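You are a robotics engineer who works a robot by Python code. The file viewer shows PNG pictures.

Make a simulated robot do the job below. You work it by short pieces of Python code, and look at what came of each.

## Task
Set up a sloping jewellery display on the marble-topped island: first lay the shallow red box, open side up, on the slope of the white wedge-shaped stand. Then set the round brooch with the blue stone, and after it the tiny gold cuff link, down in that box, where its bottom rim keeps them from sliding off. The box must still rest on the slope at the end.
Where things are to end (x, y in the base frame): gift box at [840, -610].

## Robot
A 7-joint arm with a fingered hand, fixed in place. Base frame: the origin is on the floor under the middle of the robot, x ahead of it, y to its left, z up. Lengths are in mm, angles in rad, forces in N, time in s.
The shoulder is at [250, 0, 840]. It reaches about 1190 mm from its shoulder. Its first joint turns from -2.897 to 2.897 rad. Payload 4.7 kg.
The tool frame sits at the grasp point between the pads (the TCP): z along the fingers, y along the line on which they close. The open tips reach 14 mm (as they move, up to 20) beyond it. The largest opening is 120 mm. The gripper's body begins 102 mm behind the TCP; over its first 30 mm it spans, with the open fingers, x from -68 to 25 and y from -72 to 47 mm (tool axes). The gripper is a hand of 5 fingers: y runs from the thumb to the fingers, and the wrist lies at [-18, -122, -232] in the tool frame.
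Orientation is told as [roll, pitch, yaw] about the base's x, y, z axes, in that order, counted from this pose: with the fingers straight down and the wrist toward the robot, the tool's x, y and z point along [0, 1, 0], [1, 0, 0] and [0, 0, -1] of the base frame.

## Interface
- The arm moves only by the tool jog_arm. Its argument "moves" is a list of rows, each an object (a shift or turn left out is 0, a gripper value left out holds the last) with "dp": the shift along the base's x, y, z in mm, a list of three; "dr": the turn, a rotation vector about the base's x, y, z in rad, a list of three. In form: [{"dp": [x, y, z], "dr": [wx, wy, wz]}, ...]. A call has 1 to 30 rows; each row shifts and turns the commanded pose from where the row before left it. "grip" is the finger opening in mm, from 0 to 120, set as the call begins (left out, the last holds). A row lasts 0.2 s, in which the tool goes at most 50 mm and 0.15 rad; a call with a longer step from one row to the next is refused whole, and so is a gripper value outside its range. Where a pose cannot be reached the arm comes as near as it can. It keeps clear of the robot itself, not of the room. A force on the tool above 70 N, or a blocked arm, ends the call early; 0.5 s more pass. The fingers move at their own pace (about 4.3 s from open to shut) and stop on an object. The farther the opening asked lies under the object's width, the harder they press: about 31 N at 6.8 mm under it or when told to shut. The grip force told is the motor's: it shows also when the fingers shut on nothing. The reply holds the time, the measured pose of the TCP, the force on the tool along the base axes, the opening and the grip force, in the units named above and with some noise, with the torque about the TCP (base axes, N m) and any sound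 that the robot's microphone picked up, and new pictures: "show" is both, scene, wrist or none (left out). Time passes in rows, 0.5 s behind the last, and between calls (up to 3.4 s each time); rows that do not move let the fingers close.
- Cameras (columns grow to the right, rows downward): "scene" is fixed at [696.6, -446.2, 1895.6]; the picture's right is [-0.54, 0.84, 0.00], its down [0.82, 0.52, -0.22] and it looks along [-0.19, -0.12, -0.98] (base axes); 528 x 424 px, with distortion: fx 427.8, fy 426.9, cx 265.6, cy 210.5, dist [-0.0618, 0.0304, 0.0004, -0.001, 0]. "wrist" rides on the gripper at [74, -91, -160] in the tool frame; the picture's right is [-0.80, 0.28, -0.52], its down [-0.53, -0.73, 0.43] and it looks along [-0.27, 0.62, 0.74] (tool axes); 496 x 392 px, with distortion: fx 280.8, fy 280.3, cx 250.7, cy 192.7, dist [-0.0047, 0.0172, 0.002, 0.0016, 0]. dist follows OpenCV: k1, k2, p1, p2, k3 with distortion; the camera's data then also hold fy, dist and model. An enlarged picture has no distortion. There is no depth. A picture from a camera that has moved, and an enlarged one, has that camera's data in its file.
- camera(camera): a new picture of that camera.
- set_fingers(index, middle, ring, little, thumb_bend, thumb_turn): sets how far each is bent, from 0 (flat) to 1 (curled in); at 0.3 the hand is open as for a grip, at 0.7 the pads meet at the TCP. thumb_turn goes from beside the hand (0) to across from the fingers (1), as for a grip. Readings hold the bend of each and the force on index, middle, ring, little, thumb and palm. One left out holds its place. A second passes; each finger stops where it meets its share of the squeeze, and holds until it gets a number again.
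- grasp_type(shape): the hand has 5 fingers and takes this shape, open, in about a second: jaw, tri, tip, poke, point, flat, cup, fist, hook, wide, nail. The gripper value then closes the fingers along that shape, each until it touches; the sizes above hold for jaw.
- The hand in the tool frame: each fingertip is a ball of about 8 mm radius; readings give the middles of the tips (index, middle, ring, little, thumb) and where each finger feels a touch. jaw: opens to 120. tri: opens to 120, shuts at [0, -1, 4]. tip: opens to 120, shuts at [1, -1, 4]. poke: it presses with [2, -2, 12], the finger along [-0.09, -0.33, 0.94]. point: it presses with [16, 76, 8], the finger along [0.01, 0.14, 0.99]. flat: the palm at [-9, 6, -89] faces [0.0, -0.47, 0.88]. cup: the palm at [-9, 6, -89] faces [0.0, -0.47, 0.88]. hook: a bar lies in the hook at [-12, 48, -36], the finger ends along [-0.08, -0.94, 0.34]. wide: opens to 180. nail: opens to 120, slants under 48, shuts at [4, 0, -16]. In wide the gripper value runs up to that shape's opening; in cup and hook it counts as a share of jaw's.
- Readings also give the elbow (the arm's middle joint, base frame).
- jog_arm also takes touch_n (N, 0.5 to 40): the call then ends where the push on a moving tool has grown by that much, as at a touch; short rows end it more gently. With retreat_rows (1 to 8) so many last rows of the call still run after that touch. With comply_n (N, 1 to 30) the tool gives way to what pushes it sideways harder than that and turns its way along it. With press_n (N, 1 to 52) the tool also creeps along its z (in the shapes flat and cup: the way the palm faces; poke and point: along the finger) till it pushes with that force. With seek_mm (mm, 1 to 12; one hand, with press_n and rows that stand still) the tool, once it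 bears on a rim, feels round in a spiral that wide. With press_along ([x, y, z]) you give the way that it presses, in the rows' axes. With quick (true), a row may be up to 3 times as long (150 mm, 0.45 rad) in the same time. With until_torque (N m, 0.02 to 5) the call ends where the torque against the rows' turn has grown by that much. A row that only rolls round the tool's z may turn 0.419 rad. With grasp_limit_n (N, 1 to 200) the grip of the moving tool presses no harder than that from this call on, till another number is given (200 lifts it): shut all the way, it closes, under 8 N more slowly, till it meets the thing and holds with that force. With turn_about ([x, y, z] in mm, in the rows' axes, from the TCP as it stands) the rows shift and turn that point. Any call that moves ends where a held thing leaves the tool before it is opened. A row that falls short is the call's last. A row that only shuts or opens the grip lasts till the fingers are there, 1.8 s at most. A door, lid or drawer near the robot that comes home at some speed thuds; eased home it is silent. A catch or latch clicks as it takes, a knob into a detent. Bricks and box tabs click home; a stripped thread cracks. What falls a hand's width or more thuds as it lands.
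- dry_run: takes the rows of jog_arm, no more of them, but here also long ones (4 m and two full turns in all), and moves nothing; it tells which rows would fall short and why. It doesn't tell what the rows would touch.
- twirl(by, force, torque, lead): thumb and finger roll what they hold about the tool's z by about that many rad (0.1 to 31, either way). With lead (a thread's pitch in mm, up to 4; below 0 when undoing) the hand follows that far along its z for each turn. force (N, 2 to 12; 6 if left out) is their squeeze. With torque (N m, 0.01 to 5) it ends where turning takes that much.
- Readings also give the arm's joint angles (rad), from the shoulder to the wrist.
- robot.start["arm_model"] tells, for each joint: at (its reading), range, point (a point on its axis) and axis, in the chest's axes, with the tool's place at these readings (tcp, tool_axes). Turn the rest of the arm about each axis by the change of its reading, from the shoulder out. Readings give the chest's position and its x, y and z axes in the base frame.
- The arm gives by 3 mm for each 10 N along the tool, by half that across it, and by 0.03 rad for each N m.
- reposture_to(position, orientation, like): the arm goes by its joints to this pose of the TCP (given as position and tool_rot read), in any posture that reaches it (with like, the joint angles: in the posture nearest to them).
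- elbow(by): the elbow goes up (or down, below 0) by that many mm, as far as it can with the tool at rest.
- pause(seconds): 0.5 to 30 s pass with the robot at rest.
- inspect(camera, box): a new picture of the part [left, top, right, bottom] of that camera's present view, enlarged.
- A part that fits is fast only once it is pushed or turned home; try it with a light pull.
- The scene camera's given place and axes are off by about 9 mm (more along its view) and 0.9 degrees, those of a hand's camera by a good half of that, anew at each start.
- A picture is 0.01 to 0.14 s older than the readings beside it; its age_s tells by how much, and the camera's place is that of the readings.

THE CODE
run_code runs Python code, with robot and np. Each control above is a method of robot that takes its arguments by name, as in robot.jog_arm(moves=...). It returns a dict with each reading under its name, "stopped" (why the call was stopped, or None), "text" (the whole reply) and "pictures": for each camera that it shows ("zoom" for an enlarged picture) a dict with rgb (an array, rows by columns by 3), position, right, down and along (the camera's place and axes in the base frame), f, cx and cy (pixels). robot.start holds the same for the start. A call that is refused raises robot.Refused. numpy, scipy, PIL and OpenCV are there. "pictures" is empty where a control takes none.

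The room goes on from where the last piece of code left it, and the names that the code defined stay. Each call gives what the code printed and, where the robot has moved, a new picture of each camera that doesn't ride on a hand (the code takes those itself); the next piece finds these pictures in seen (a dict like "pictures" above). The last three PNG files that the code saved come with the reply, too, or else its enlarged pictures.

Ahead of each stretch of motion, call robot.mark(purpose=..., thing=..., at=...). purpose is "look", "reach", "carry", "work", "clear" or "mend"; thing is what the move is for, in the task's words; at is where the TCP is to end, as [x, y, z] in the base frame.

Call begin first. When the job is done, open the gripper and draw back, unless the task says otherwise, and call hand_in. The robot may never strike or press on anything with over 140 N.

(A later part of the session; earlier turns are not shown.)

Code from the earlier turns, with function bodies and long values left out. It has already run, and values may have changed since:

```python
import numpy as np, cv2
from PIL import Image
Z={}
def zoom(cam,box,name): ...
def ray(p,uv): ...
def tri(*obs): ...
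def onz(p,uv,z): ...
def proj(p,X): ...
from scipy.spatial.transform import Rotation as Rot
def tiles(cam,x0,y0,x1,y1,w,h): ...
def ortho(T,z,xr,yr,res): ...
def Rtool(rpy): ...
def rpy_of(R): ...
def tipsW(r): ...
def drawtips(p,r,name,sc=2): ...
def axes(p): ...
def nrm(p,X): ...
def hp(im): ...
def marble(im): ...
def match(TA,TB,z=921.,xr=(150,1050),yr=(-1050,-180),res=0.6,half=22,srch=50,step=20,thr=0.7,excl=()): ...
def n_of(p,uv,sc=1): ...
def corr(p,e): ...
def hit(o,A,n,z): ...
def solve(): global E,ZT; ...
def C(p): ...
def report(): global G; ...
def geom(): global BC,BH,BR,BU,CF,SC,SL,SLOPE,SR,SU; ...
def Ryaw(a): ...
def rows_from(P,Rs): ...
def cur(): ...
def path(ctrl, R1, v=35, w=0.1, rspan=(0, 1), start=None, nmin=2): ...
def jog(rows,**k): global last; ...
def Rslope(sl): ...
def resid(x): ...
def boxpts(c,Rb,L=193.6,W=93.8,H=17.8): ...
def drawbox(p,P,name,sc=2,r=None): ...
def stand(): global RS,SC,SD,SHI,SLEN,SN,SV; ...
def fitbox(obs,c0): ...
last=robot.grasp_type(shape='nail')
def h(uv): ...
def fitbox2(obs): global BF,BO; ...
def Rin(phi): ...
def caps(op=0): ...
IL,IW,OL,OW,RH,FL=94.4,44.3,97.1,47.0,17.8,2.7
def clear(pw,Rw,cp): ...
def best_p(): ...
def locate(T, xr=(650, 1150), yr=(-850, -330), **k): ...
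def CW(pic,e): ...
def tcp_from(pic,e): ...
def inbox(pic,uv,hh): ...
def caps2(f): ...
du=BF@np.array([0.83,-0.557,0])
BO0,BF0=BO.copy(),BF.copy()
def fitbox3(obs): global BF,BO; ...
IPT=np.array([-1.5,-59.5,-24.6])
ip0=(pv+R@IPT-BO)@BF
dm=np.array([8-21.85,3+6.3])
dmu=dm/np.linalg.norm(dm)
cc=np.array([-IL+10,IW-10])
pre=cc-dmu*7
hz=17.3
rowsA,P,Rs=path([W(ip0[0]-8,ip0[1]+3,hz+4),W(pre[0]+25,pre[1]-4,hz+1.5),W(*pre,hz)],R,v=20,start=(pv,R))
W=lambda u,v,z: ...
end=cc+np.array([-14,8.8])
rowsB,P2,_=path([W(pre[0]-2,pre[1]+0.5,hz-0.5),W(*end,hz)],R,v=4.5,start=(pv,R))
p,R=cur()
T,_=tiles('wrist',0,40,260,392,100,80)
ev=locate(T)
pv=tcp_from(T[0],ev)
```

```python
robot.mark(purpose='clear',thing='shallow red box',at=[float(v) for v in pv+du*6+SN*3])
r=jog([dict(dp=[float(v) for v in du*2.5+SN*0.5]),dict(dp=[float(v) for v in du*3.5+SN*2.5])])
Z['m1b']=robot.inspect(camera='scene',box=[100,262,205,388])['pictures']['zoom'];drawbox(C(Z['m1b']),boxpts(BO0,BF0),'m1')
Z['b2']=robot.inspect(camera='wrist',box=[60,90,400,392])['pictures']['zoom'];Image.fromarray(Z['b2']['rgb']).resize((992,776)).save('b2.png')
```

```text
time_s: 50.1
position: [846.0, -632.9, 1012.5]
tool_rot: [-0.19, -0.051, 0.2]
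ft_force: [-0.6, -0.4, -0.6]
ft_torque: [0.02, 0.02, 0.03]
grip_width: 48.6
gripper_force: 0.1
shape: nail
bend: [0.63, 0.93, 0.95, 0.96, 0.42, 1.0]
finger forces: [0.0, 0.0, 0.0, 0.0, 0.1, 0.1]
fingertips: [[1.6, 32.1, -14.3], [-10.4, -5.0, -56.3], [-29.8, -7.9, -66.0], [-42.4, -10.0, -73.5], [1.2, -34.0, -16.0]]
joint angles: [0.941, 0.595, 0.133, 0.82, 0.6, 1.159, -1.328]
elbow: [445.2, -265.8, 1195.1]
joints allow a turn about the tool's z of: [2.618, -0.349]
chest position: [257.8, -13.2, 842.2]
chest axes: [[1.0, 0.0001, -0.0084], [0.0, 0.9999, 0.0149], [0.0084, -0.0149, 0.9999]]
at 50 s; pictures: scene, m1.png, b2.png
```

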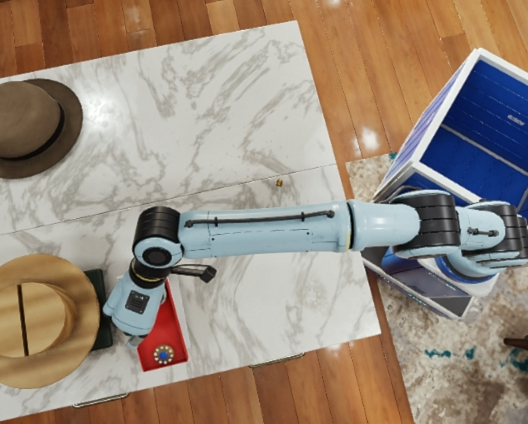

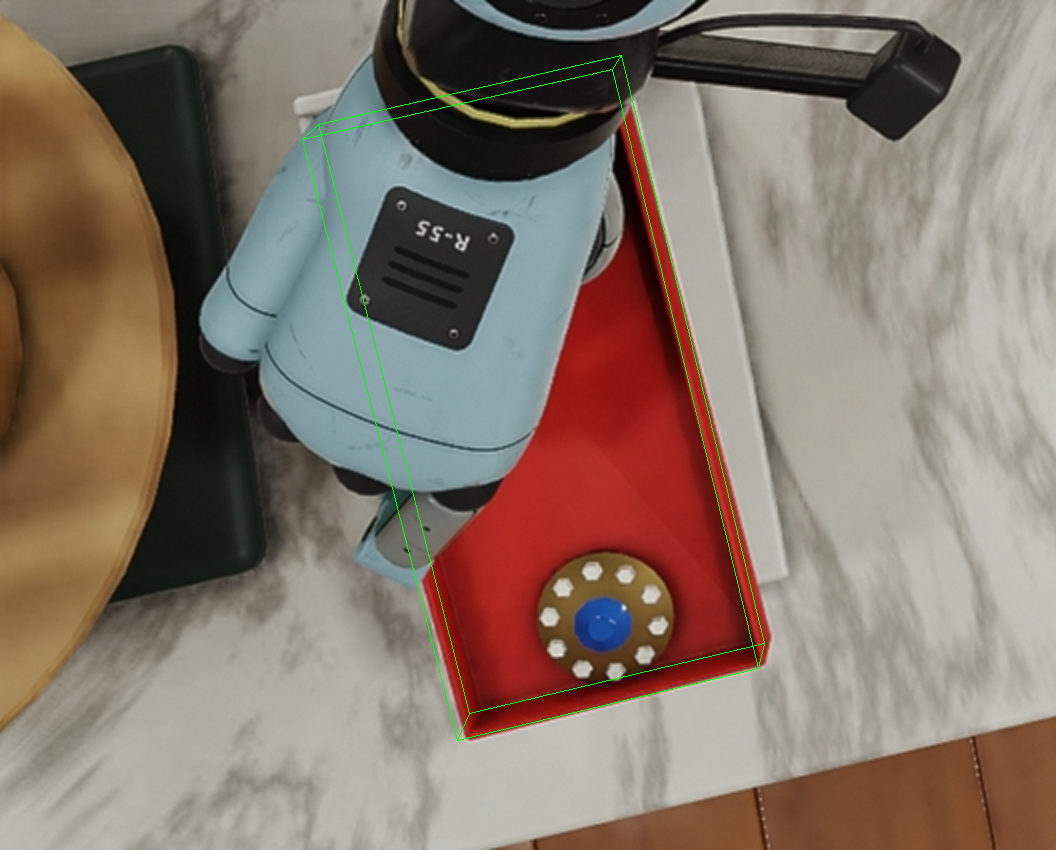

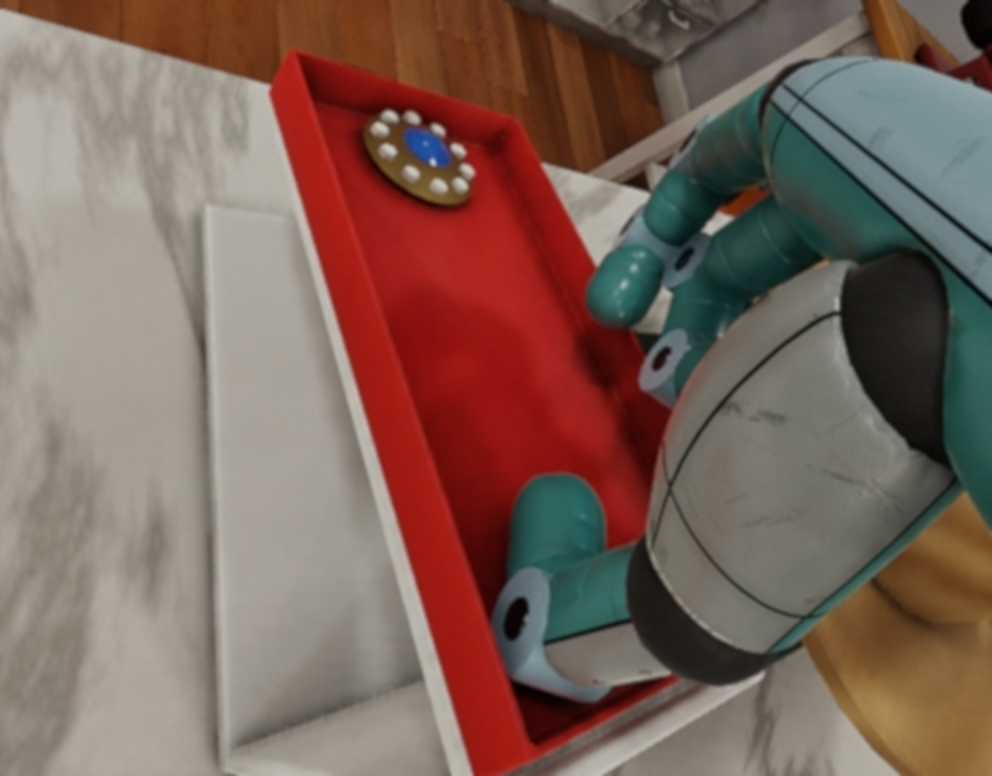

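```python
BO,BF=BO0.copy(),BF0.copy()
pc=C(Z['cuff']);a=tri((pc,(276,163)),(C(Z['wcuff']),(274,223)))[0];b=tri((pc,(262,232)),(C(Z['wcuff']),(274,168)))[0]
BAR=(a+b)/2;print(BAR)
RC=Ryaw(np.radians(19.9-90))
GC=BAR+[0,0,2.5]-RC@np.array([3.5,0,-16]);HC=GC+[0,0,28];print(GC)
p,R=cur()
rows,P,Rs=path([p+SN*130+du*25,[640,-570,1130],HC+[0,0,130],HC],RC,v=40,w=0.11,rspan=(0.06,0.92))
for a,b in zip(P,Rs): print(a,clear(a,b,caps(0)),((a+b@IPT-BO)@BF))
print(robot.dry_run(moves=rows)['text'])
```

```text
[ 445.568 -562.639  915.67 ]
[ 442.277 -563.83   902.17 ]
[ 846.  -632.9 1012.5] [85.957  7.074 21.474  5.033] [-79.019  29.695  19.072]
[ 847.46  -631.914 1016.012] [86.595  8.014 23.857  8.905] [-78.45   29.349  22.944]
[ 850.02  -629.666 1023.743] [88.837 11.845 29.471 17.306] [-77.584  29.104  31.344]
[ 851.947 -626.163 1035.047] [94.033 19.667 39.472 29.245] [-77.388  30.19   43.284]
[ 850.654 -621.336 1049.184] [103.514  30.472  53.659  43.542] [-78.981  34.973  57.588]
[ 843.247 -615.511 1064.066] [116.842  42.545  69.918  57.602] [-83.482  45.781  71.671]
[ 829.151 -609.511 1076.896] [131.376  53.872  85.834  68.41 ] [-91.288  61.902  82.514]
[ 810.093 -603.899 1086.515] [145.528  62.246 100.565  75.147] [-101.182   81.7     89.3  ]
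[ 787.734 -598.789 1093.113] [159.172  71.568 113.483  78.363] [-112.11   103.844   92.583]
[ 763.115 -594.143 1097.113] [172.684  78.391 124.635  78.729] [-123.423  127.502   93.038]
[ 736.912 -589.911 1098.85 ] [187.547  80.993 136.012  76.505] [-134.716  152.062   91.17 ]
[ 709.631 -586.052 1098.543] [204.536  85.677 148.059  71.954] [-145.721  176.996   87.323]
[ 681.701 -582.539 1096.342] [223.495  90.99  162.263  65.503] [-156.27   201.819   81.725]
[ 653.515 -579.357 1092.34 ] [244.127 102.819 179.529  57.311] [-166.268  226.087   74.518]
[ 625.457 -576.493 1086.597] [266.022 119.944 198.497  47.484] [-175.665  249.417   65.78 ]
[ 597.914 -573.94  1079.151] [288.677 140.628 217.669  36.103] [-184.432  271.493   55.546]
[ 571.289 -571.696 1070.024] [311.518 162.045 238.309  23.233] [-192.52   292.063   43.832]
[ 546.009 -569.755 1059.238] [333.931 183.215 259.784   8.46 ] [-199.836  310.927   30.662]
[ 522.538 -568.115 1046.831] [355.145 204.539 281.137  -8.882] [-206.218  327.906   16.092]
[ 501.382 -566.772 1032.889] [373.994 225.039 301.423 -27.158] [-211.433  342.81     0.259]
[ 483.077 -565.718 1017.601] [390.451 242.811 319.071 -46.053] [-215.201  355.424  -16.575]
[ 468.129 -564.941 1001.344] [403.914 257.761 333.863 -65.089] [-217.269  365.529  -33.948]
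[ 456.879 -564.413  984.761] [413.971 269.775 345.622 -83.576] [-217.531  372.987  -51.159]
[ 449.319 -564.092  968.757] [ 420.224  278.34   353.91  -100.588] [-216.462  378.048  -67.458]
[ 444.965 -563.924  954.361] [ 422.894  283.361  358.7   -115.191] [-214.853  381.271  -82.062]
[ 442.964 -563.853  942.526] [ 423.947  286.425  361.508 -126.871] [-212.519  382.753  -93.742]
[ 442.346 -563.832  934.099] [ 424.121  288.085  362.946 -135.022] [-210.336  383.213 -101.892]
[ 442.277 -563.83   930.17 ] [ 424.046  288.72   363.467 -138.776] [-209.177  383.266 -105.646]
every row is in reach
fingertips at the last pose, as now bent (base frame): [[454.0, -594.0, 944.0], [430.0, -564.0, 986.0], [411.0, -566.0, 996.0], [398.0, -569.0, 1004.0], [432.0, -531.0, 946.0]]
at 50 s; pictures: scene
```

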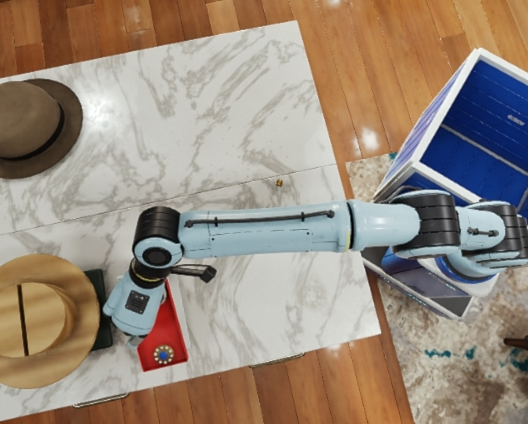

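```python
robot.mark(purpose='reach',thing='tiny gold cuff link',at=[float(v) for v in GC])
HC=GC+[0,0,22]
rows,P,Rs=path([p+SN*120+du*25,[640,-570,1110],HC+[0,0,120],HC],RC,v=42,w=0.13,rspan=(0.06,0.92))
r=jog(rows,grip=14)
p,R=cur();T,_=tiles('wrist',0,0,300,392,110,86);ev=locate(T,xr=(200,800),yr=(-900,-300));pv=tcp_from(T[0],ev);print(pv,P[-1])
Z['c1']=robot.inspect(camera='scene',box=[235,140,315,205])['pictures']['zoom'];drawtips(C(Z['c1']),last,'c1')
Z['c2']=robot.inspect(camera='wrist',box=[190,170,350,340])['pictures']['zoom'];drawtips(CW(Z['c2'],ev),last,'c2')
Z['m3']=robot.inspect(camera='scene',box=[100,262,205,378])['pictures']['zoom'];Image.fromarray(Z['m3']['rgb']).resize((1056,850),Image.LANCZOS).save('m3.png')
```

```text
time_s: 55.2
position: [441.9, -564.3, 924.8]
tool_rot: [-0.003, 0.002, -1.224]
ft_force: [-0.3, 0.4, 0.2]
ft_torque: [-0.01, 0.03, 0.01]
grip_width: 13.9
gripper_force: 0.0
shape: nail
bend: [0.73, 0.93, 0.95, 0.96, 0.48, 1.0]
finger forces: [0.0, 0.0, 0.0, 0.1, 0.0, 0.0]
fingertips: [[4.2, 16.5, -15.2], [-10.6, -5.2, -56.7], [-29.8, -7.9, -66.0], [-43.1, -10.2, -73.3], [3.4, -16.5, -15.7]]
joint angles: [1.293, -0.202, 0.422, 1.791, 0.098, 0.475, -0.143]
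elbow: [265.4, -40.9, 1305.2]
joints allow a turn about the tool's z of: [0.0, 0.0]
chest position: [257.7, -13.0, 842.2]
chest axes: [[1.0, 0.0001, -0.0083], [0.0, 0.9999, 0.0147], [0.0083, -0.0147, 0.9999]]
matches 1026 1008 mean shift [-15.106  -7.026   0.   ]
view err [ 1.258  0.767  0.814 -0.     0.001  0.   ] [0.127 0.115 0.138]
[ 441.185 -564.334  925.475] [ 442.277 -563.83   924.17 ]
c1 [498.302 487.425]
c1 [646.035 365.202]
c1 [687.726 247.213]
c1 [719.667 163.53 ]
c1 [679.621 521.646]
c2 [487.93  216.321]
c2 [733.432 297.679]
c2 [904.529 371.805]
c2 [1034.202  426.705]
c2 [435.511 407.415]
at 55 s; pictures: scene, c1.png, c2.png, m3.png
```

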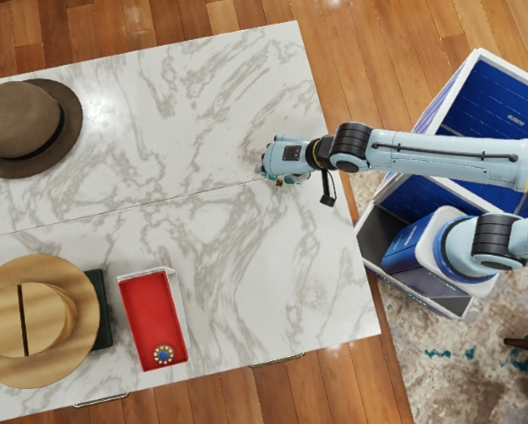

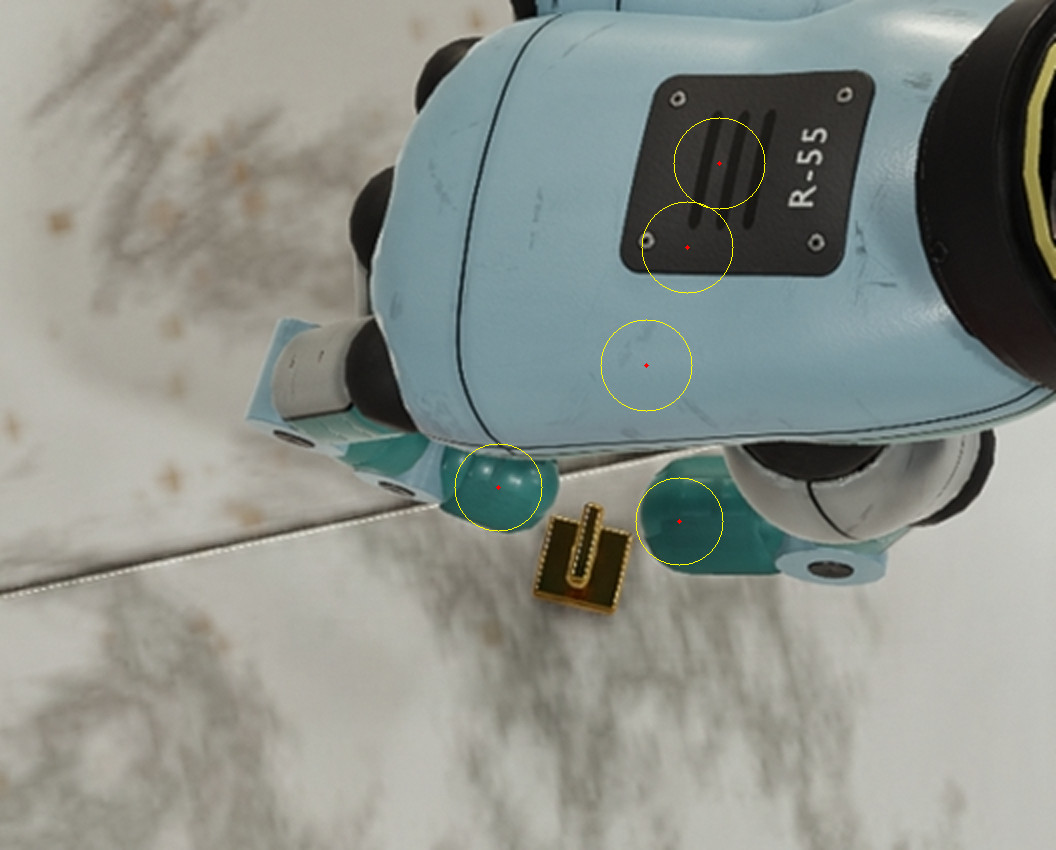

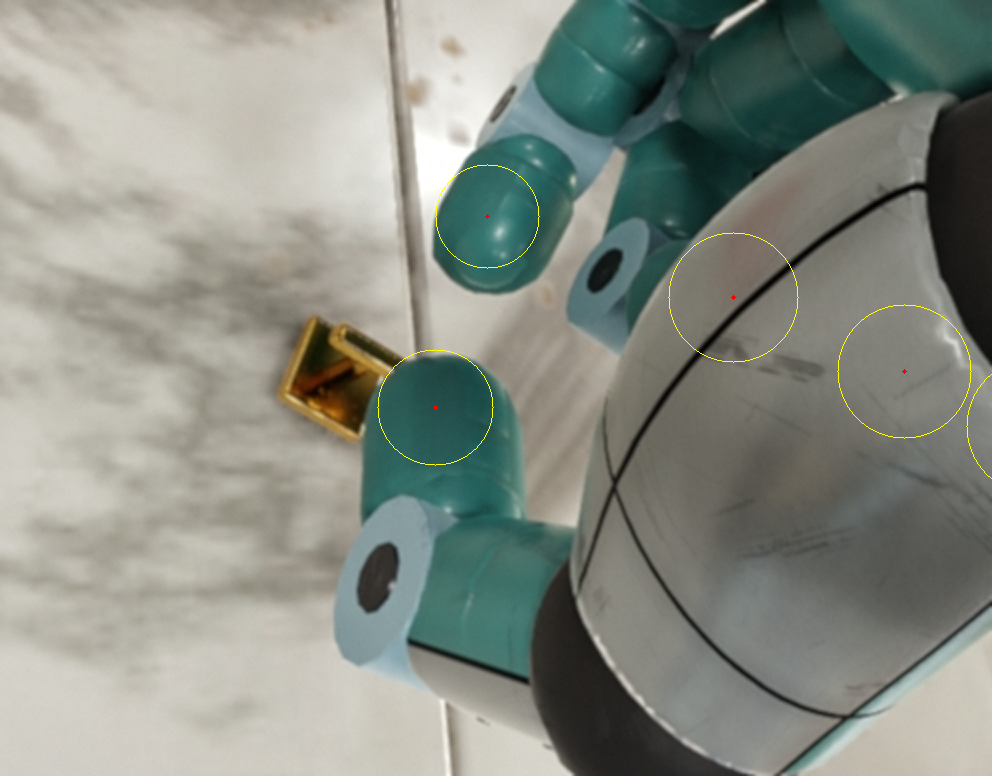

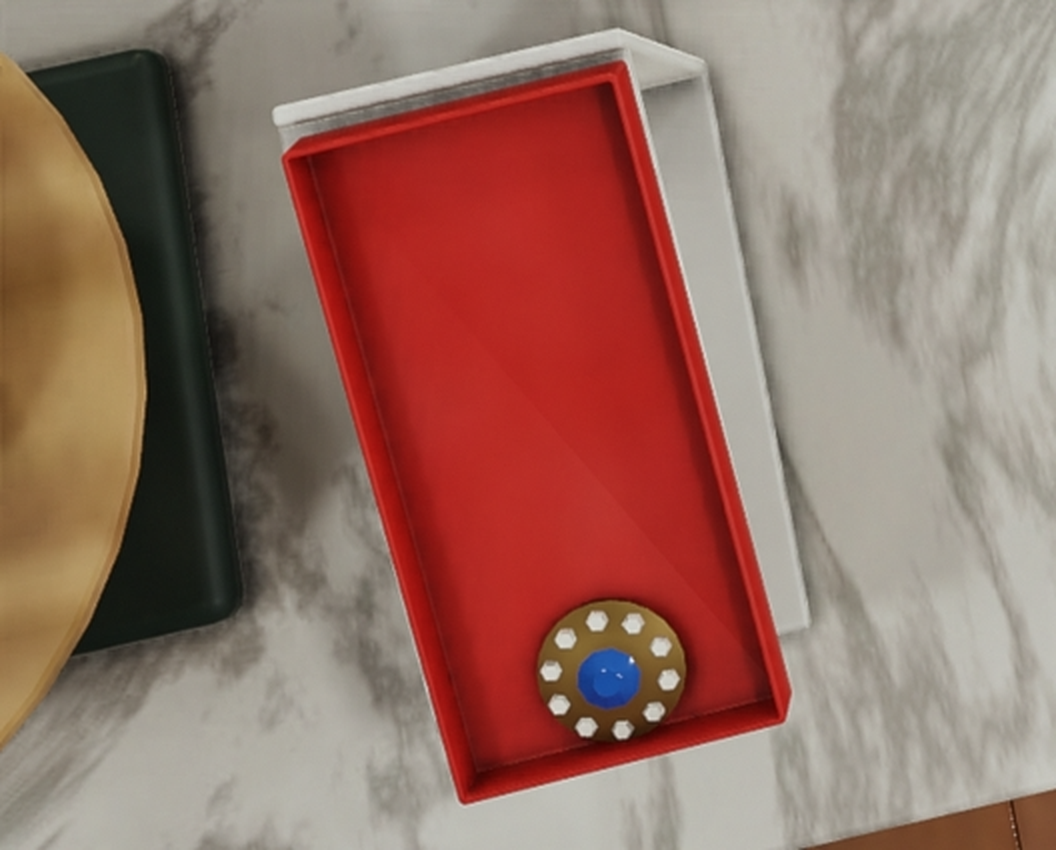

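```python
X={}
for n,a,c in [('bar end',(578,581),(341,335)),('plate corner',(613,612),(284,392)),('thumbIP',(831,569),(378,578)),('idxDIP',(395,488),(505,104)),('thumb',(696,517),(440,430)),('idx',(502,478),(494,232))]:
    X[n],e=tri((C(Z['c1']),h(a)),(CW(Z['c2'],ev),h(c)));print(n,X[n],e,'tool',(X[n]-pv)@R)
print('bar in tool',(BAR-pv)@R)
fitbox3([(C(Z['m3']),h(uv),ab) for uv,ab in [((287,158),(-1,-1)),((615,78),(-1,1)),((783,720),(1,1)),((464,801),(1,-1))]])
BRB=inbox(C(Z['m3']),h((607,683)),FL+11.3);print('brooch',BRB,inbox(C(Z['m3']),h((612,670)),FL+1))
GC=BAR+[0,0,1.5]-R@np.array([3.0,-0.7,-15.3])
print(GC,robot.dry_run(moves=path([GC],R,v=8,start=(pv,R))[0])['text'])
```

```text
bar end [ 452.044 -559.922  915.845] [0.2, 0.2] tool [11.741 -0.439  9.596]
plate corner [ 450.468 -552.691  903.522] [0.1, 0.1] tool [12.754 -7.751 21.931]
thumbIP [ 434.93  -519.56   949.644] [0.1, 0.1] tool [  9.264 -44.282 -24.108]
idxDIP [ 462.327 -593.387  943.687] [0.2, 0.2] tool [  9.954  34.473 -18.311]
thumb [ 437.221 -545.609  940.723] [0.1, 0.1] tool [  2.591 -18.988 -15.217]
idx [ 448.903 -579.097  937.762] [0.2, 0.2] tool [  2.204  16.483 -12.326]
bar in tool [ 4.728 -0.085  9.792]
box in slope frame [8.18  3.614 0.158] 0.7938782413472396 res [0.301 0.267 0.243 0.251] centre [ 857.039 -610.221 1000.264]
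brooch [73.844  0.088 14.   ] [74.531 -0.3    3.7  ]
[ 442.931 -564.304  901.878] every row is in reach
fingertips at the last pose, as now bent (base frame): [[453.0, -577.0, 916.0], [432.0, -562.0, 957.0], [413.0, -566.0, 967.0], [400.0, -569.0, 974.0], [441.0, -546.0, 917.0]]
at 55 s; pictures: scene
```

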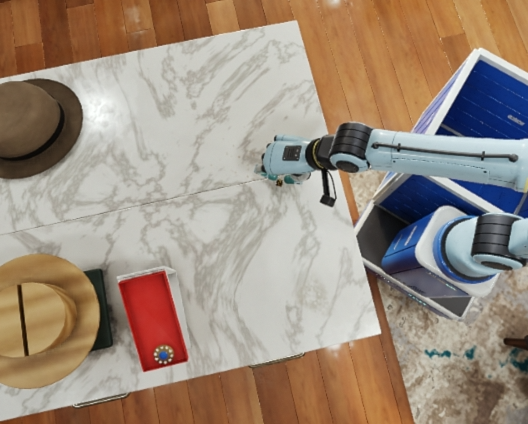

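```python
FL=3.4
GC=BAR-R@np.array([3.3,-0.7,-13.0])
rows,P,_=path([GC+[0,0,14],GC],R,v=7,start=(pv,R))
r=jog(rows,touch_n=2)
p,R=cur();T,_=tiles('wrist',0,0,300,392,110,86);ev=locate(T,xr=(200,800),yr=(-900,-300));pv=tcp_from(T[0],ev);bt=(BAR-pv)@R;print(pv,'bar in tool',bt)
if r['stopped'] is None and abs(bt[2]+13.3)<1.3 and abs(bt[0]-3.3)<2 and abs(bt[1]+.7)<2:
    r=jog([dict(dp=[0,0,0])]*2,grip=0,grasp_limit_n=4)
    T,_=tiles('wrist',0,0,300,392,110,86);ev=locate(T,xr=(200,800),yr=(-900,-300));pv=tcp_from(T[0],ev)
Z['c1']=robot.inspect(camera='scene',box=[245,152,310,205])['pictures']['zoom'];drawtips(C(Z['c1']),last,'c1')
Z['c2']=robot.inspect(camera='wrist',box=[200,180,330,330])['pictures']['zoom'];drawtips(CW(Z['c2'],ev),last,'c2')
```

```text
time_s: 56.7
position: [442.6, -564.4, 902.0]
tool_rot: [-0.001, 0.004, -1.224]
ft_force: [-0.3, -1.1, 0.2]
ft_torque: [-0.01, -0.02, -0.01]
grip_width: 14.0
gripper_force: 0.1
shape: nail
bend: [0.73, 0.93, 0.95, 0.96, 0.48, 1.0]
finger forces: [0.3, 0.0, 0.1, 0.1, 0.2, 0.1]
fingertips: [[4.2, 16.5, -15.2], [-10.6, -5.2, -56.7], [-29.8, -7.9, -66.0], [-43.1, -10.2, -73.3], [3.4, -16.5, -15.7]]
touch: [-, -, -, -, [3.0, -8.6, -15.3]]
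joint angles: [1.292, -0.197, 0.447, 1.81, 0.105, 0.426, -0.148]
elbow: [263.9, -50.4, 1305.5]
joints allow a turn about the tool's z of: [0.0, 0.0]
chest position: [257.8, -13.0, 842.2]
chest axes: [[1.0, 0.0001, -0.0083], [0.0, 0.9999, 0.0147], [0.0083, -0.0147, 0.9999]]
matches 746 730 mean shift [-13.805  -6.492   0.   ]
view err [ 0.284 -0.533  1.244 -0.002  0.     0.001] [0.135 0.1   0.135]
[ 442.478 -563.951  902.269] bar in tool [  3.338  -0.238 -13.404]
time_s: 58.0
position: [442.5, -564.6, 901.9]
tool_rot: [-0.003, 0.002, -1.224]
ft_force: [0.4, 0.5, -0.7]
mean force: [-0.05, 0.0, 0.19]
ft_torque: [0.02, -0.02, -0.01]
grip_width: 13.5
gripper_force: 3.9
shape: nail
bend: [0.73, 0.98, 0.99, 1.0, 0.48, 1.0]
finger forces: [2.7, 0.0, 0.1, 0.0, 2.7, 0.0]
fingertips: [[4.0, 15.0, -14.8], [-10.5, -4.0, -64.6], [-28.9, -8.5, -73.3], [-42.9, -8.4, -80.0], [3.3, -15.1, -17.0]]
touch: [[3.0, 8.2, -15.1], -, -, -, [3.7, -7.7, -16.2]]
joint angles: [1.292, -0.197, 0.447, 1.81, 0.105, 0.426, -0.148]
elbow: [263.9, -50.4, 1305.5]
joints allow a turn about the tool's z of: [0.0, 0.0]
chest position: [257.8, -13.0, 842.2]
chest axes: [[1.0, 0.0001, -0.0083], [0.0, 0.9999, 0.0147], [0.0083, -0.0147, 0.9999]]
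matches 748 729 mean shift [-13.773  -6.427   0.   ]
view err [ 0.226 -0.534  1.183 -0.002  0.     0.001] [0.134 0.1   0.136]
c1 [453.935 452.132]
c1 [615.313 287.911]
c1 [676.686 154.62 ]
c1 [699.391  46.837]
c1 [653.178 486.695]
c2 [512.554 204.37 ]
c2 [849.649 252.86 ]
c2 [1040.751  351.938]
c2 [1193.091  399.906]
c2 [466.426 397.925]
at 58 s; pictures: scene, c1.png, c2.png
```

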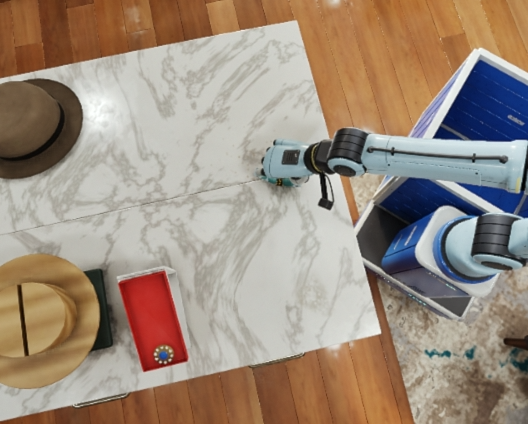

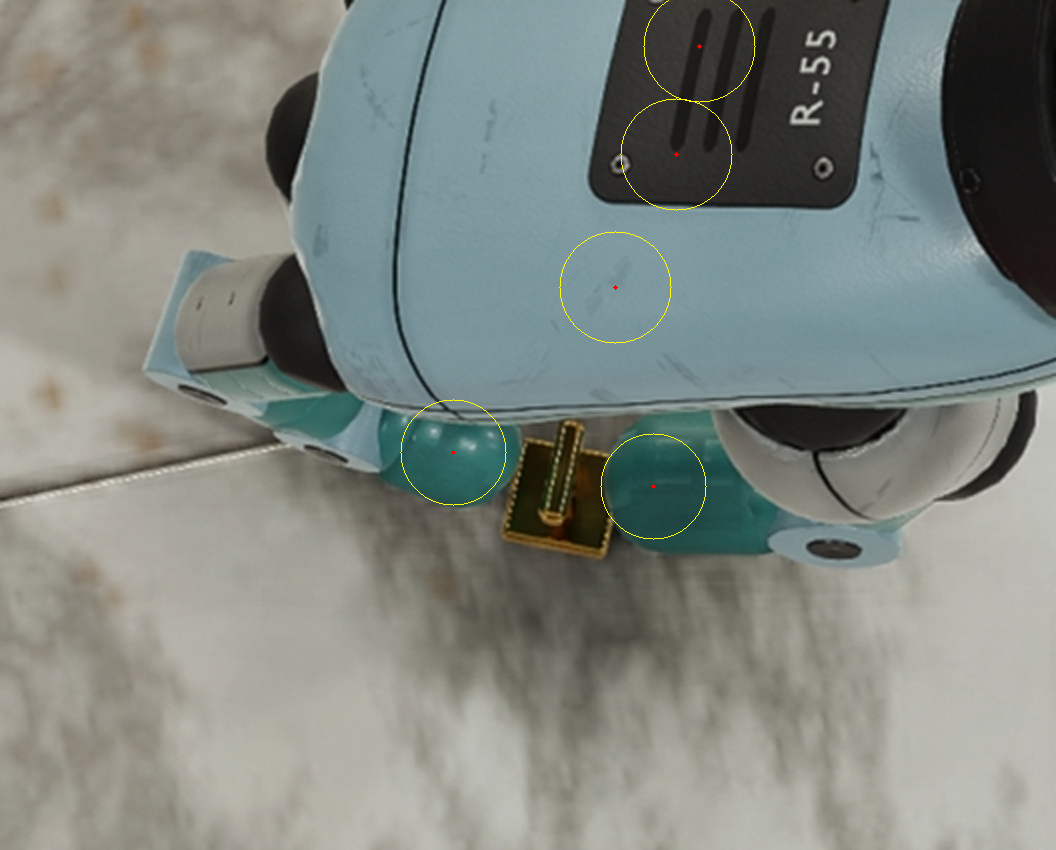

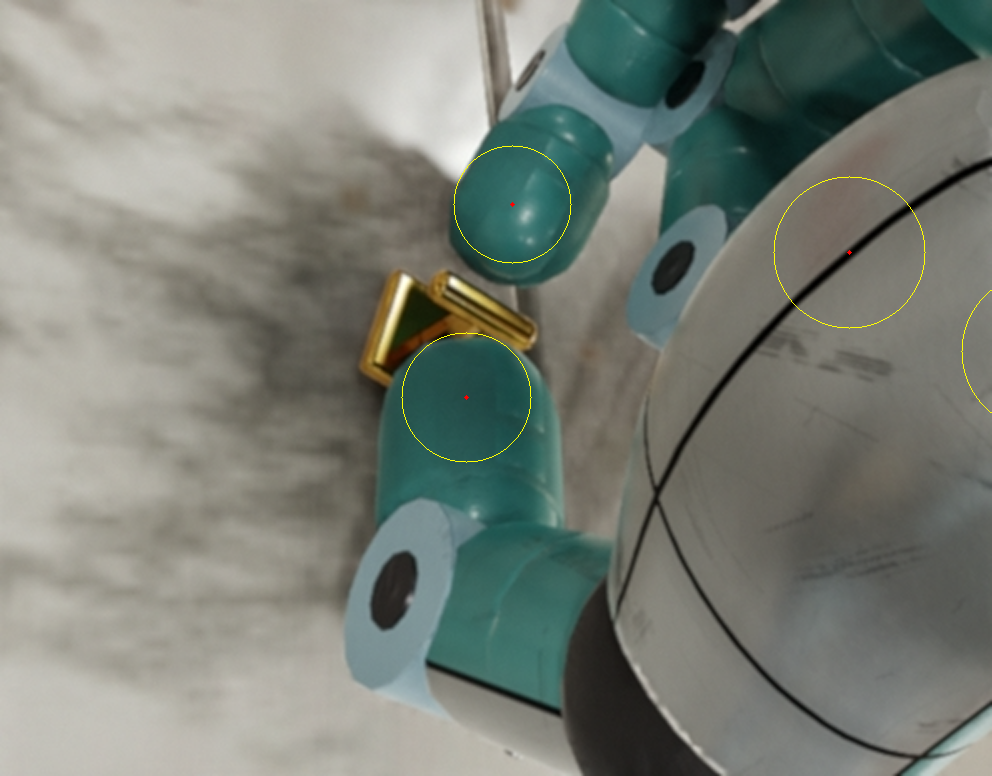

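```python
CT=(np.r_[BAR[:2],ZT]-pv)@R;print('plate bottom in tool',CT)
z0=robot.inspect(camera='wrist',box=[220,210,300,275])['pictures']['zoom']
robot.mark(purpose='carry',thing='tiny gold cuff link',at=[float(v) for v in BO+BF@[82,-31,9]])
r=jog([dict(dp=[0,0,a]) for a in (4,8,8)])
z1=robot.inspect(camera='wrist',box=[220,210,300,275])['pictures']['zoom']
Image.fromarray(np.hstack([z0['rgb'],z1['rgb']])).resize((1488,582),Image.LANCZOS).save('a.png')
```

```text
plate bottom in tool [ 3.739 -0.503  2.249]
time_s: 59.1
position: [444.2, -562.8, 922.2]
tool_rot: [-0.003, 0.002, -1.224]
ft_force: [-0.6, 0.2, -0.1]
ft_torque: [0.02, -0.02, 0.01]
grip_width: 12.7
gripper_force: 4.0
shape: nail
bend: [0.73, 0.98, 1.0, 1.0, 0.48, 1.0]
finger forces: [2.8, 0.1, 0.0, 0.1, 2.7, 0.0]
fingertips: [[4.0, 15.0, -14.8], [-9.2, -2.5, -66.0], [-30.6, -6.5, -74.3], [-42.8, -8.1, -80.9], [3.3, -15.1, -17.0]]
touch: [[3.2, 7.6, -14.6], -, -, -, [2.7, -7.9, -15.9]]
joint angles: [1.292, -0.202, 0.426, 1.792, 0.096, 0.468, -0.138]
elbow: [263.9, -44.5, 1308.2]
joints allow a turn about the tool's z of: [0.0, 0.0]
chest position: [257.8, -13.0, 842.2]
chest axes: [[1.0, 0.0001, -0.0083], [0.0, 0.9999, 0.0147], [0.0083, -0.0147, 0.9999]]
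at 59 s; pictures: scene, a.png
```

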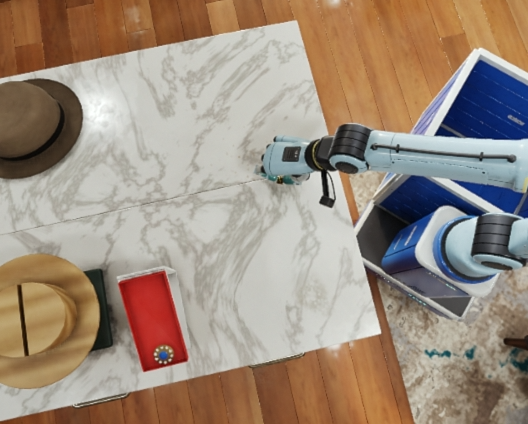

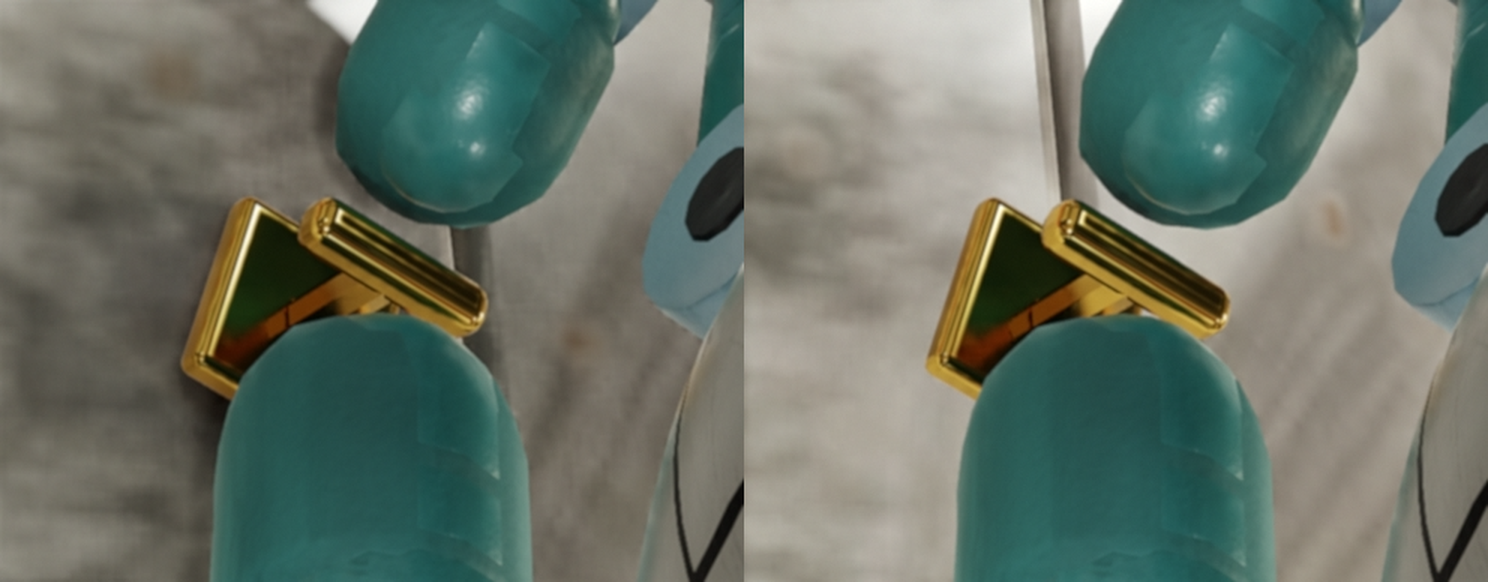

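```python
def hand(op):
    A=[([3.5,15.3+op,-15],[2.5,33.5+op,-18.5],7.9),([2.5,33.5+op,-18.5],[2,50+op,-44],8.5),([3.3,-15.5-op,-16.2],[1,-43-op,-24],8.2)]
    c=[np.r_[np.array(a)*(1-t)+np.array(b)*t,rad] for a,b,rad in A for t in np.linspace(0,1,12)]
    for x in (-1.5,3.5,8.5):
        for t in np.linspace(0,1,5):
            c.append([x,10.3+op+11*t,-6.7-2.1*t,0.5]);c.append([x,-10.5-op-11*t,-7.5-3*t,0.5])
    return np.array(c)
def dbrooch(L):
    rr=np.linalg.norm(L[:,:2]-BRB[:2],axis=1);z=L[:,2]-FL
    return np.minimum(np.hypot(np.maximum(rr-21,0),np.maximum(z-7,0)),np.hypot(np.maximum(rr-6,0),np.maximum(z-11.3,0)))
CP=np.array([CT+[a,b,-c] for a in(-8,0,8) for b in(-8,0,8) for c in(0,7,15)])
def gaps(pw,Rw):
    o=[]
    for op in (0,2.8):
        cp=hand(op);L=(pw+cp[:,:3]@Rw.T-BO)@BF
        o.append(np.r_[clear(pw,Rw,cp)[:3],(dbrooch(L)-cp[:,3]).min()])
    L=(pw+CP@Rw.T-BO)@BF
    return np.min(o,0),np.array([IL-L[:,0].max(),IW-abs(L[:,1]).max(),(np.linalg.norm(L[L[:,2]<L[:,2].min()+9][:,:2]-BRB[:2],axis=1)-21).min(),L[:,2].min()-FL])
res=[]
for phi in (-8,0,8,15,70,80):
  for tilt in (0,5,8,11,14,17,20):
    Rw=Rin(phi)@Rot.from_euler('x',-np.radians(tilt)).as_matrix()
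    for u in (80,82,83.5):
      for v in (-34,-33,-32,-31):
        for z in np.arange(0,10,.5):
            g,c=gaps(BO+BF@[u,v,FL+z]-Rw@CT,Rw)
            if g.min()>=1.5 and c[3]>=0:
                if c[:3].min()>1.5: res.append((z,phi,tilt,u,v,g,c))
                break
res.sort(key=lambda a:a[0])
for a in res[:25]: print(a)
```

```text
(np.float64(2.5), 80, 17, 80, -33, array([ 1.64 , 62.942,  3.862,  5.553]), array([5.477, 2.093, 2.611, 0.161]))
(np.float64(2.5), 80, 17, 80, -32, array([ 1.64 , 61.942,  4.776,  4.617]), array([5.477, 3.093, 1.615, 0.161]))
(np.float64(3.0), 80, 20, 80, -33, array([ 3.   , 62.847,  4.253,  5.529]), array([5.607, 2.116, 2.593, 0.264]))
(np.float64(3.0), 80, 20, 80, -32, array([ 3.   , 61.847,  5.2  ,  4.599]), array([5.607, 3.116, 1.598, 0.264]))
(np.float64(3.0), 80, 20, 82, -33, array([ 2.1  , 62.847,  4.253,  5.012]), array([3.607, 2.116, 2.49 , 0.264]))
(np.float64(3.5), 80, 14, 80, -33, array([ 1.758, 63.154,  3.859,  6.076]), array([5.366, 2.074, 2.634, 1.565]))
(np.float64(3.5), 80, 14, 80, -32, array([ 1.758, 62.155,  4.786,  5.229]), array([5.366, 3.074, 1.637, 1.565]))
(np.float64(3.5), 80, 17, 82, -33, array([ 1.614, 62.949,  4.134,  5.325]), array([3.477, 2.093, 2.526, 1.161]))
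(np.float64(3.5), 80, 17, 82, -32, array([ 1.614, 61.949,  5.081,  4.428]), array([3.477, 3.093, 1.526, 1.161]))
(np.float64(3.5), 80, 20, 83.5, -33, array([ 1.719, 62.847,  4.45 ,  4.806]), array([2.107, 2.116, 2.524, 0.764]))
(np.float64(3.5), 80, 20, 83.5, -32, array([ 1.719, 61.847,  5.366,  3.858]), array([2.107, 3.116, 1.525, 0.764]))
(np.float64(4.0), 80, 11, 80, -33, array([ 1.521, 63.522,  3.687,  6.687]), array([5.277, 2.058, 2.662, 2.474]))
(np.float64(4.0), 80, 11, 80, -32, array([ 1.521, 62.527,  4.586,  5.924]), array([5.277, 3.058, 1.664, 2.474]))
(np.float64(4.0), 80, 17, 83.5, -33, array([ 1.636, 62.957,  4.334,  5.259]), array([1.977, 2.093, 2.574, 1.661]))
(np.float64(4.0), 80, 17, 83.5, -32, array([ 1.636, 61.958,  5.248,  4.399]), array([1.977, 3.093, 1.576, 1.661]))
(np.float64(4.5), 80, 14, 82, -33, array([ 1.692, 63.211,  4.207,  6.162]), array([3.366, 2.074, 2.569, 2.565]))
(np.float64(4.5), 80, 14, 82, -32, array([ 1.692, 62.213,  5.122,  5.394]), array([3.366, 3.074, 1.569, 2.565]))
(np.float64(4.5), 80, 14, 83.5, -33, array([ 1.574, 63.211,  4.207,  5.94 ]), array([1.866, 2.074, 2.632, 2.565]))
(np.float64(4.5), 80, 14, 83.5, -32, array([ 1.574, 62.213,  5.122,  5.181]), array([1.866, 3.074, 1.634, 2.565]))
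(np.float64(5.0), 80, 8, 80, -33, array([ 1.547, 64.109,  3.714,  7.788]), array([5.209, 2.046, 2.696, 3.887]))
(np.float64(5.0), 80, 8, 80, -32, array([ 1.547, 63.12 ,  4.587,  7.137]), array([5.209, 3.046, 1.698, 3.887]))
(np.float64(5.5), -8, 11, 80, -33, array([ 4.894, 20.912,  1.981,  2.178]), array([4.987, 2.41 , 1.881, 3.974]))
(np.float64(5.5), -8, 11, 82, -33, array([ 3.256, 20.912,  1.981,  2.986]), array([2.987, 2.41 , 1.926, 3.974]))
(np.float64(5.5), -8, 14, 82, -33, array([ 1.663, 19.481,  2.574,  1.568]), array([2.893, 2.5  , 1.664, 3.565]))
(np.float64(5.5), 0, 11, 82, -34, array([ 5.894, 21.777,  1.9  ,  1.691]), array([4.4  , 2.447, 3.9  , 3.974]))
at 59 s; pictures: none, as the robot has not moved
```

```python
p,R=cur()
for phi,v in ((90,32.7),(94,32.7),(86,32.7),(88,-32.7)):
  for tilt in (17,20,23):
    Rw=Rin(phi)@Rot.from_euler('x',-np.radians(tilt)).as_matrix()
    for u in (80,82,83.5):
        z=8*np.sin(np.radians(tilt));q=BO+BF@[u,v,FL+z]-Rw@CT
        cp=hand(2.8);print(phi,v,tilt,u,gaps(q,Rw),'floor',round(clear(q,Rw,cp)[3],1))
    if tilt==20:
        rows,P,Rs=path([p+[0,0,150],[640,-560,1130],q+[-70,10,160],q+[0,0,24]],Rw,v=45,w=0.14,rspan=(0.06,0.94))
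        idx=list(range(0,len(P)-1,2))
        print(len(rows),rpy_of(Rw),robot.dry_run(moves=rows_from([P[i] for i in idx]+[P[-1],q,q+[0,0,60]],[Rs[i] for i in idx]+[Rw]*3))['text'].split('\n')[0])
```

```text
90 32.7 17 80 (array([ 1.849,  3.845, 66.061,  6.789]), array([ 6.75 ,  3.6  ,  3.657, -0.   ])) floor 6.0
90 32.7 17 82 (array([ 1.281,  3.845, 66.061,  6.424]), array([ 4.75 ,  3.6  ,  3.617, -0.   ])) floor 6.0
90 32.7 17 83.5 (array([ 0.195,  3.845, 66.061,  6.239]), array([ 3.25 ,  3.6  ,  3.612, -0.   ])) floor 6.0
90 32.7 20 80 (array([ 3.132,  3.839, 66.061,  6.802]), array([ 6.882,  3.6  ,  3.649, -0.   ])) floor 3.7
90 32.7 20 82 (array([ 2.345,  3.839, 66.061,  6.412]), array([ 4.882,  3.6  ,  3.62 , -0.   ])) floor 3.7
90 32.7 20 83.5 (array([ 1.329,  3.839, 66.061,  6.21 ]), array([ 3.382,  3.6  ,  3.613, -0.   ])) floor 3.7
30 [ 0.004 -0.038  0.806] would fall short: row 13, 14, 15, 17 (row 13: the arm is stretched; short by 31.0 mm and 0.07 rad; no clear posture reaches the last pose from here; it does with the tool turned by [-0.367, -0.384, -0.017] rad about the base axes)
90 32.7 23 80 (array([ 4.401,  3.839, 66.061,  6.816]), array([ 7.036,  3.6  ,  3.641, -0.   ])) floor 1.4
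90 32.7 23 82 (array([ 3.478,  3.839, 66.061,  6.404]), array([ 5.036,  3.6  ,  3.624, -0.   ])) floor 1.4
90 32.7 23 83.5 (array([ 2.451,  3.839, 66.061,  6.185]), array([ 3.536,  3.6  ,  3.616, -0.   ])) floor 1.4
94 32.7 17 80 (array([ 1.646,  5.268, 62.511,  5.9  ]), array([ 6.21 ,  3.086,  3.115, -0.   ])) floor 6.0
94 32.7 17 82 (array([ 1.234,  5.268, 62.511,  5.554]), array([4.21 , 3.086, 2.974, 0.   ])) floor 6.0
94 32.7 17 83.5 (array([ 0.003,  5.268, 62.511,  5.382]), array([ 2.71 ,  3.086,  2.961, -0.   ])) floor 6.0
94 32.7 20 80 (array([ 2.932,  5.272, 62.472,  5.882]), array([ 6.343,  3.095,  3.119, -0.   ])) floor 3.7
94 32.7 20 82 (array([ 2.223,  5.272, 62.472,  5.509]), array([ 4.343,  3.095,  2.968, -0.   ])) floor 3.7
94 32.7 20 83.5 (array([ 1.13 ,  5.272, 62.472,  5.323]), array([ 2.843,  3.095,  2.942, -0.   ])) floor 3.7
30 [ 0.026 -0.039  0.872] would fall short: row 12, 13, 14, 15, 16, 17 (row 12: the arm is stretched; short by 18.0 mm and 0.052 rad; no clear posture reaches the last pose from here; it does with the tool turned by [-0.332, -0.401, -0.017] rad about the base axes)
94 32.7 23 80 (array([ 4.198,  5.304, 62.444,  5.867]), array([ 6.496,  3.106,  3.126, -0.   ])) floor 1.4
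94 32.7 23 82 (array([ 3.293,  5.304, 62.444,  5.471]), array([ 4.496,  3.106,  2.965, -0.   ])) floor 1.4
94 32.7 23 83.5 (array([ 2.246,  5.304, 62.444,  5.268]), array([ 2.996,  3.106,  2.927, -0.   ])) floor 1.4
86 32.7 17 80 (array([ 1.665,  2.281, 68.069,  7.696]), array([ 6.21 ,  2.78 ,  4.247, -0.   ])) floor 6.0
86 32.7 17 82 (array([ 1.266,  2.281, 68.335,  7.318]), array([4.21 , 2.78 , 4.165, 0.   ])) floor 6.0
86 32.7 17 83.5 (array([ 0.015,  2.281, 68.399,  7.121]), array([ 2.71 ,  2.78 ,  4.207, -0.   ])) floor 6.0
86 32.7 20 80 (array([ 2.951,  2.231, 68.424,  7.739]), array([ 6.343,  2.737,  4.227, -0.   ])) floor 3.7
86 32.7 20 82 (array([ 2.252,  2.231, 68.629,  7.337]), array([ 4.343,  2.737,  4.156, -0.   ])) floor 3.7
86 32.7 20 83.5 (array([ 1.147,  2.231, 68.662,  7.123]), array([ 2.843,  2.737,  4.206, -0.   ])) floor 3.7
29 [-0.017 -0.038  0.74 ] would fall short: row 17 (row 17: the arm is stretched; short by 30.0 mm and 0.0 rad; no clear posture reaches the last pose from here; it does with the tool turned by [-0.017, -0.524, -0.017] rad about the base axes)
86 32.7 23 80 (array([ 4.217,  2.192, 68.823,  7.779]), array([ 6.496,  2.697,  4.205, -0.   ])) floor 1.4
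86 32.7 23 82 (array([ 3.32 ,  2.192, 68.95 ,  7.357]), array([ 4.496,  2.697,  4.146, -0.   ])) floor 1.4
86 32.7 23 83.5 (array([ 2.265,  2.192, 68.951,  7.127]), array([ 2.996,  2.697,  4.206, -0.   ])) floor 1.4
88 -32.7 17 80 (array([ 1.749, 68.457,  2.367,  6.965]), array([ 6.475,  3.338,  3.556, -0.   ])) floor 6.0
88 -32.7 17 82 (array([ 1.281, 68.457,  2.367,  6.613]), array([ 4.475,  3.338,  3.487, -0.   ])) floor 6.0
88 -32.7 17 83.5 (array([ 0.089, 68.457,  2.367,  6.439]), array([ 2.975,  3.338,  3.456, -0.   ])) floor 6.0
88 -32.7 20 80 (array([ 3.035, 68.435,  2.37 ,  6.966]), array([ 6.608,  3.343,  3.555, -0.   ])) floor 3.7
88 -32.7 20 82 (array([ 2.335, 68.435,  2.37 ,  6.59 ]), array([ 4.608,  3.343,  3.492, -0.   ])) floor 3.7
88 -32.7 20 83.5 (array([ 1.23 , 68.435,  2.37 ,  6.398]), array([ 3.108,  3.343,  3.447, -0.   ])) floor 3.7
29 [-0.006 -0.038  0.773] would fall short: row 11, 12, 13, 14, 15, 16, 17 (row 11: the arm is stretched; short by 44.0 mm and 0.157 rad; no clear posture reaches the last pose from here)
88 -32.7 23 80 (array([ 4.303, 68.415,  2.386,  6.97 ]), array([ 6.761,  3.348,  3.554, -0.   ])) floor 1.4
88 -32.7 23 82 (array([ 3.439, 68.415,  2.386,  6.572]), array([4.761, 3.348, 3.497, 0.   ])) floor 1.4
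88 -32.7 23 83.5 (array([ 2.352, 68.415,  2.386,  6.364]), array([ 3.261,  3.348,  3.441, -0.   ])) floor 1.4
at 59 s; pictures: scene
```

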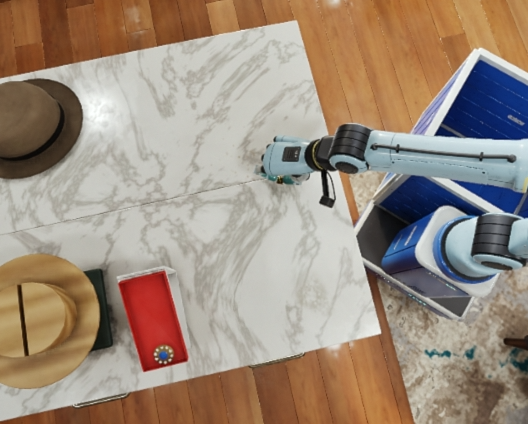

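```python
res=[]
for sg in (1,-1):
 for phi in (-6,-3,0,3,6):
  for tilt in (6,8,10,12,14,16):
    Rw=Rin(phi)@Rot.from_euler('x',sg*np.radians(tilt)).as_matrix()
    for u in (82,83,84):
      for v in (32,32.7,33.5):
        for z in np.arange(2,9,.25):
            g,c=gaps(BO+BF@[u,sg*v,FL+z]-Rw@CT,Rw)
            if g.min()>=1.5 and c[3]>=0:
                if c[:3].min()>2.4 and g[0]>2.5: res.append((float(z),phi,-sg*tilt,u,sg*v,g,c))
                break
res.sort(key=lambda a:(a[0],-a[6][:3].min()))
for a in [a for a in res if a[4]>0][:8]+[a for a in res if a[4]<0][:8]: print(a)
```

```text
(5.0, 3, -8, 83, 33.5, array([ 3.674,  1.536, 24.537,  1.763]), array([2.887, 2.47 , 3.164, 3.887]))
(5.25, 3, -8, 82, 33.5, array([ 4.67 ,  1.786, 24.694,  1.629]), array([3.887, 2.47 , 3.117, 4.137]))
(5.5, -3, -6, 82, 32.7, array([ 6.849,  1.634, 26.346,  2.296]), array([3.995, 3.236, 3.356, 4.664]))
(5.5, -6, -6, 82, 32, array([ 6.285,  1.637, 26.011,  2.131]), array([3.612, 3.551, 3.118, 4.664]))
(5.5, -3, -6, 83, 32.7, array([ 5.899,  1.634, 26.346,  2.428]), array([2.995, 3.236, 3.365, 4.664]))
(5.5, 0, -6, 83, 32.7, array([ 5.339,  1.634, 26.229,  2.712]), array([3.4  , 3.644, 2.952, 4.664]))
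(5.5, 0, -6, 82, 32.7, array([ 6.227,  1.634, 26.229,  2.512]), array([4.4  , 3.644, 2.924, 4.664]))
(5.5, 0, -8, 83, 33.5, array([ 5.013,  2.036, 24.86 ,  1.672]), array([3.4  , 2.878, 3.542, 4.387]))
(5.25, 3, 10, 82, -32.7, array([ 6.812, 21.202,  1.526,  1.685]), array([3.999, 3.314, 3.128, 3.861]))
(5.25, 3, 10, 83, -32.7, array([ 5.857, 21.202,  1.526,  1.809]), array([2.999, 3.314, 3.135, 3.861]))
(5.25, 6, 10, 82, -32.7, array([ 6.239, 21.531,  1.526,  1.623]), array([3.62 , 2.928, 3.592, 3.861]))
(5.25, 0, 10, 83, -33.5, array([ 5.04 , 21.765,  1.526,  2.139]), array([3.4  , 2.922, 3.522, 3.861]))
(5.25, 0, 10, 82, -33.5, array([ 5.942, 21.765,  1.526,  1.972]), array([4.4  , 2.922, 3.495, 3.861]))
(5.25, 6, 10, 82, -32, array([ 6.239, 20.864,  1.526,  1.543]), array([3.62 , 3.628, 2.892, 3.861]))
(5.25, 0, 10, 83, -32.7, array([ 5.04 , 21.001,  1.526,  2.095]), array([3.4  , 3.722, 2.723, 3.861]))
(5.25, 0, 10, 82, -32.7, array([ 5.942, 21.001,  1.526,  1.886]), array([4.4  , 3.722, 2.695, 3.861]))
at 59 s; pictures: none, as the robot has not moved
```

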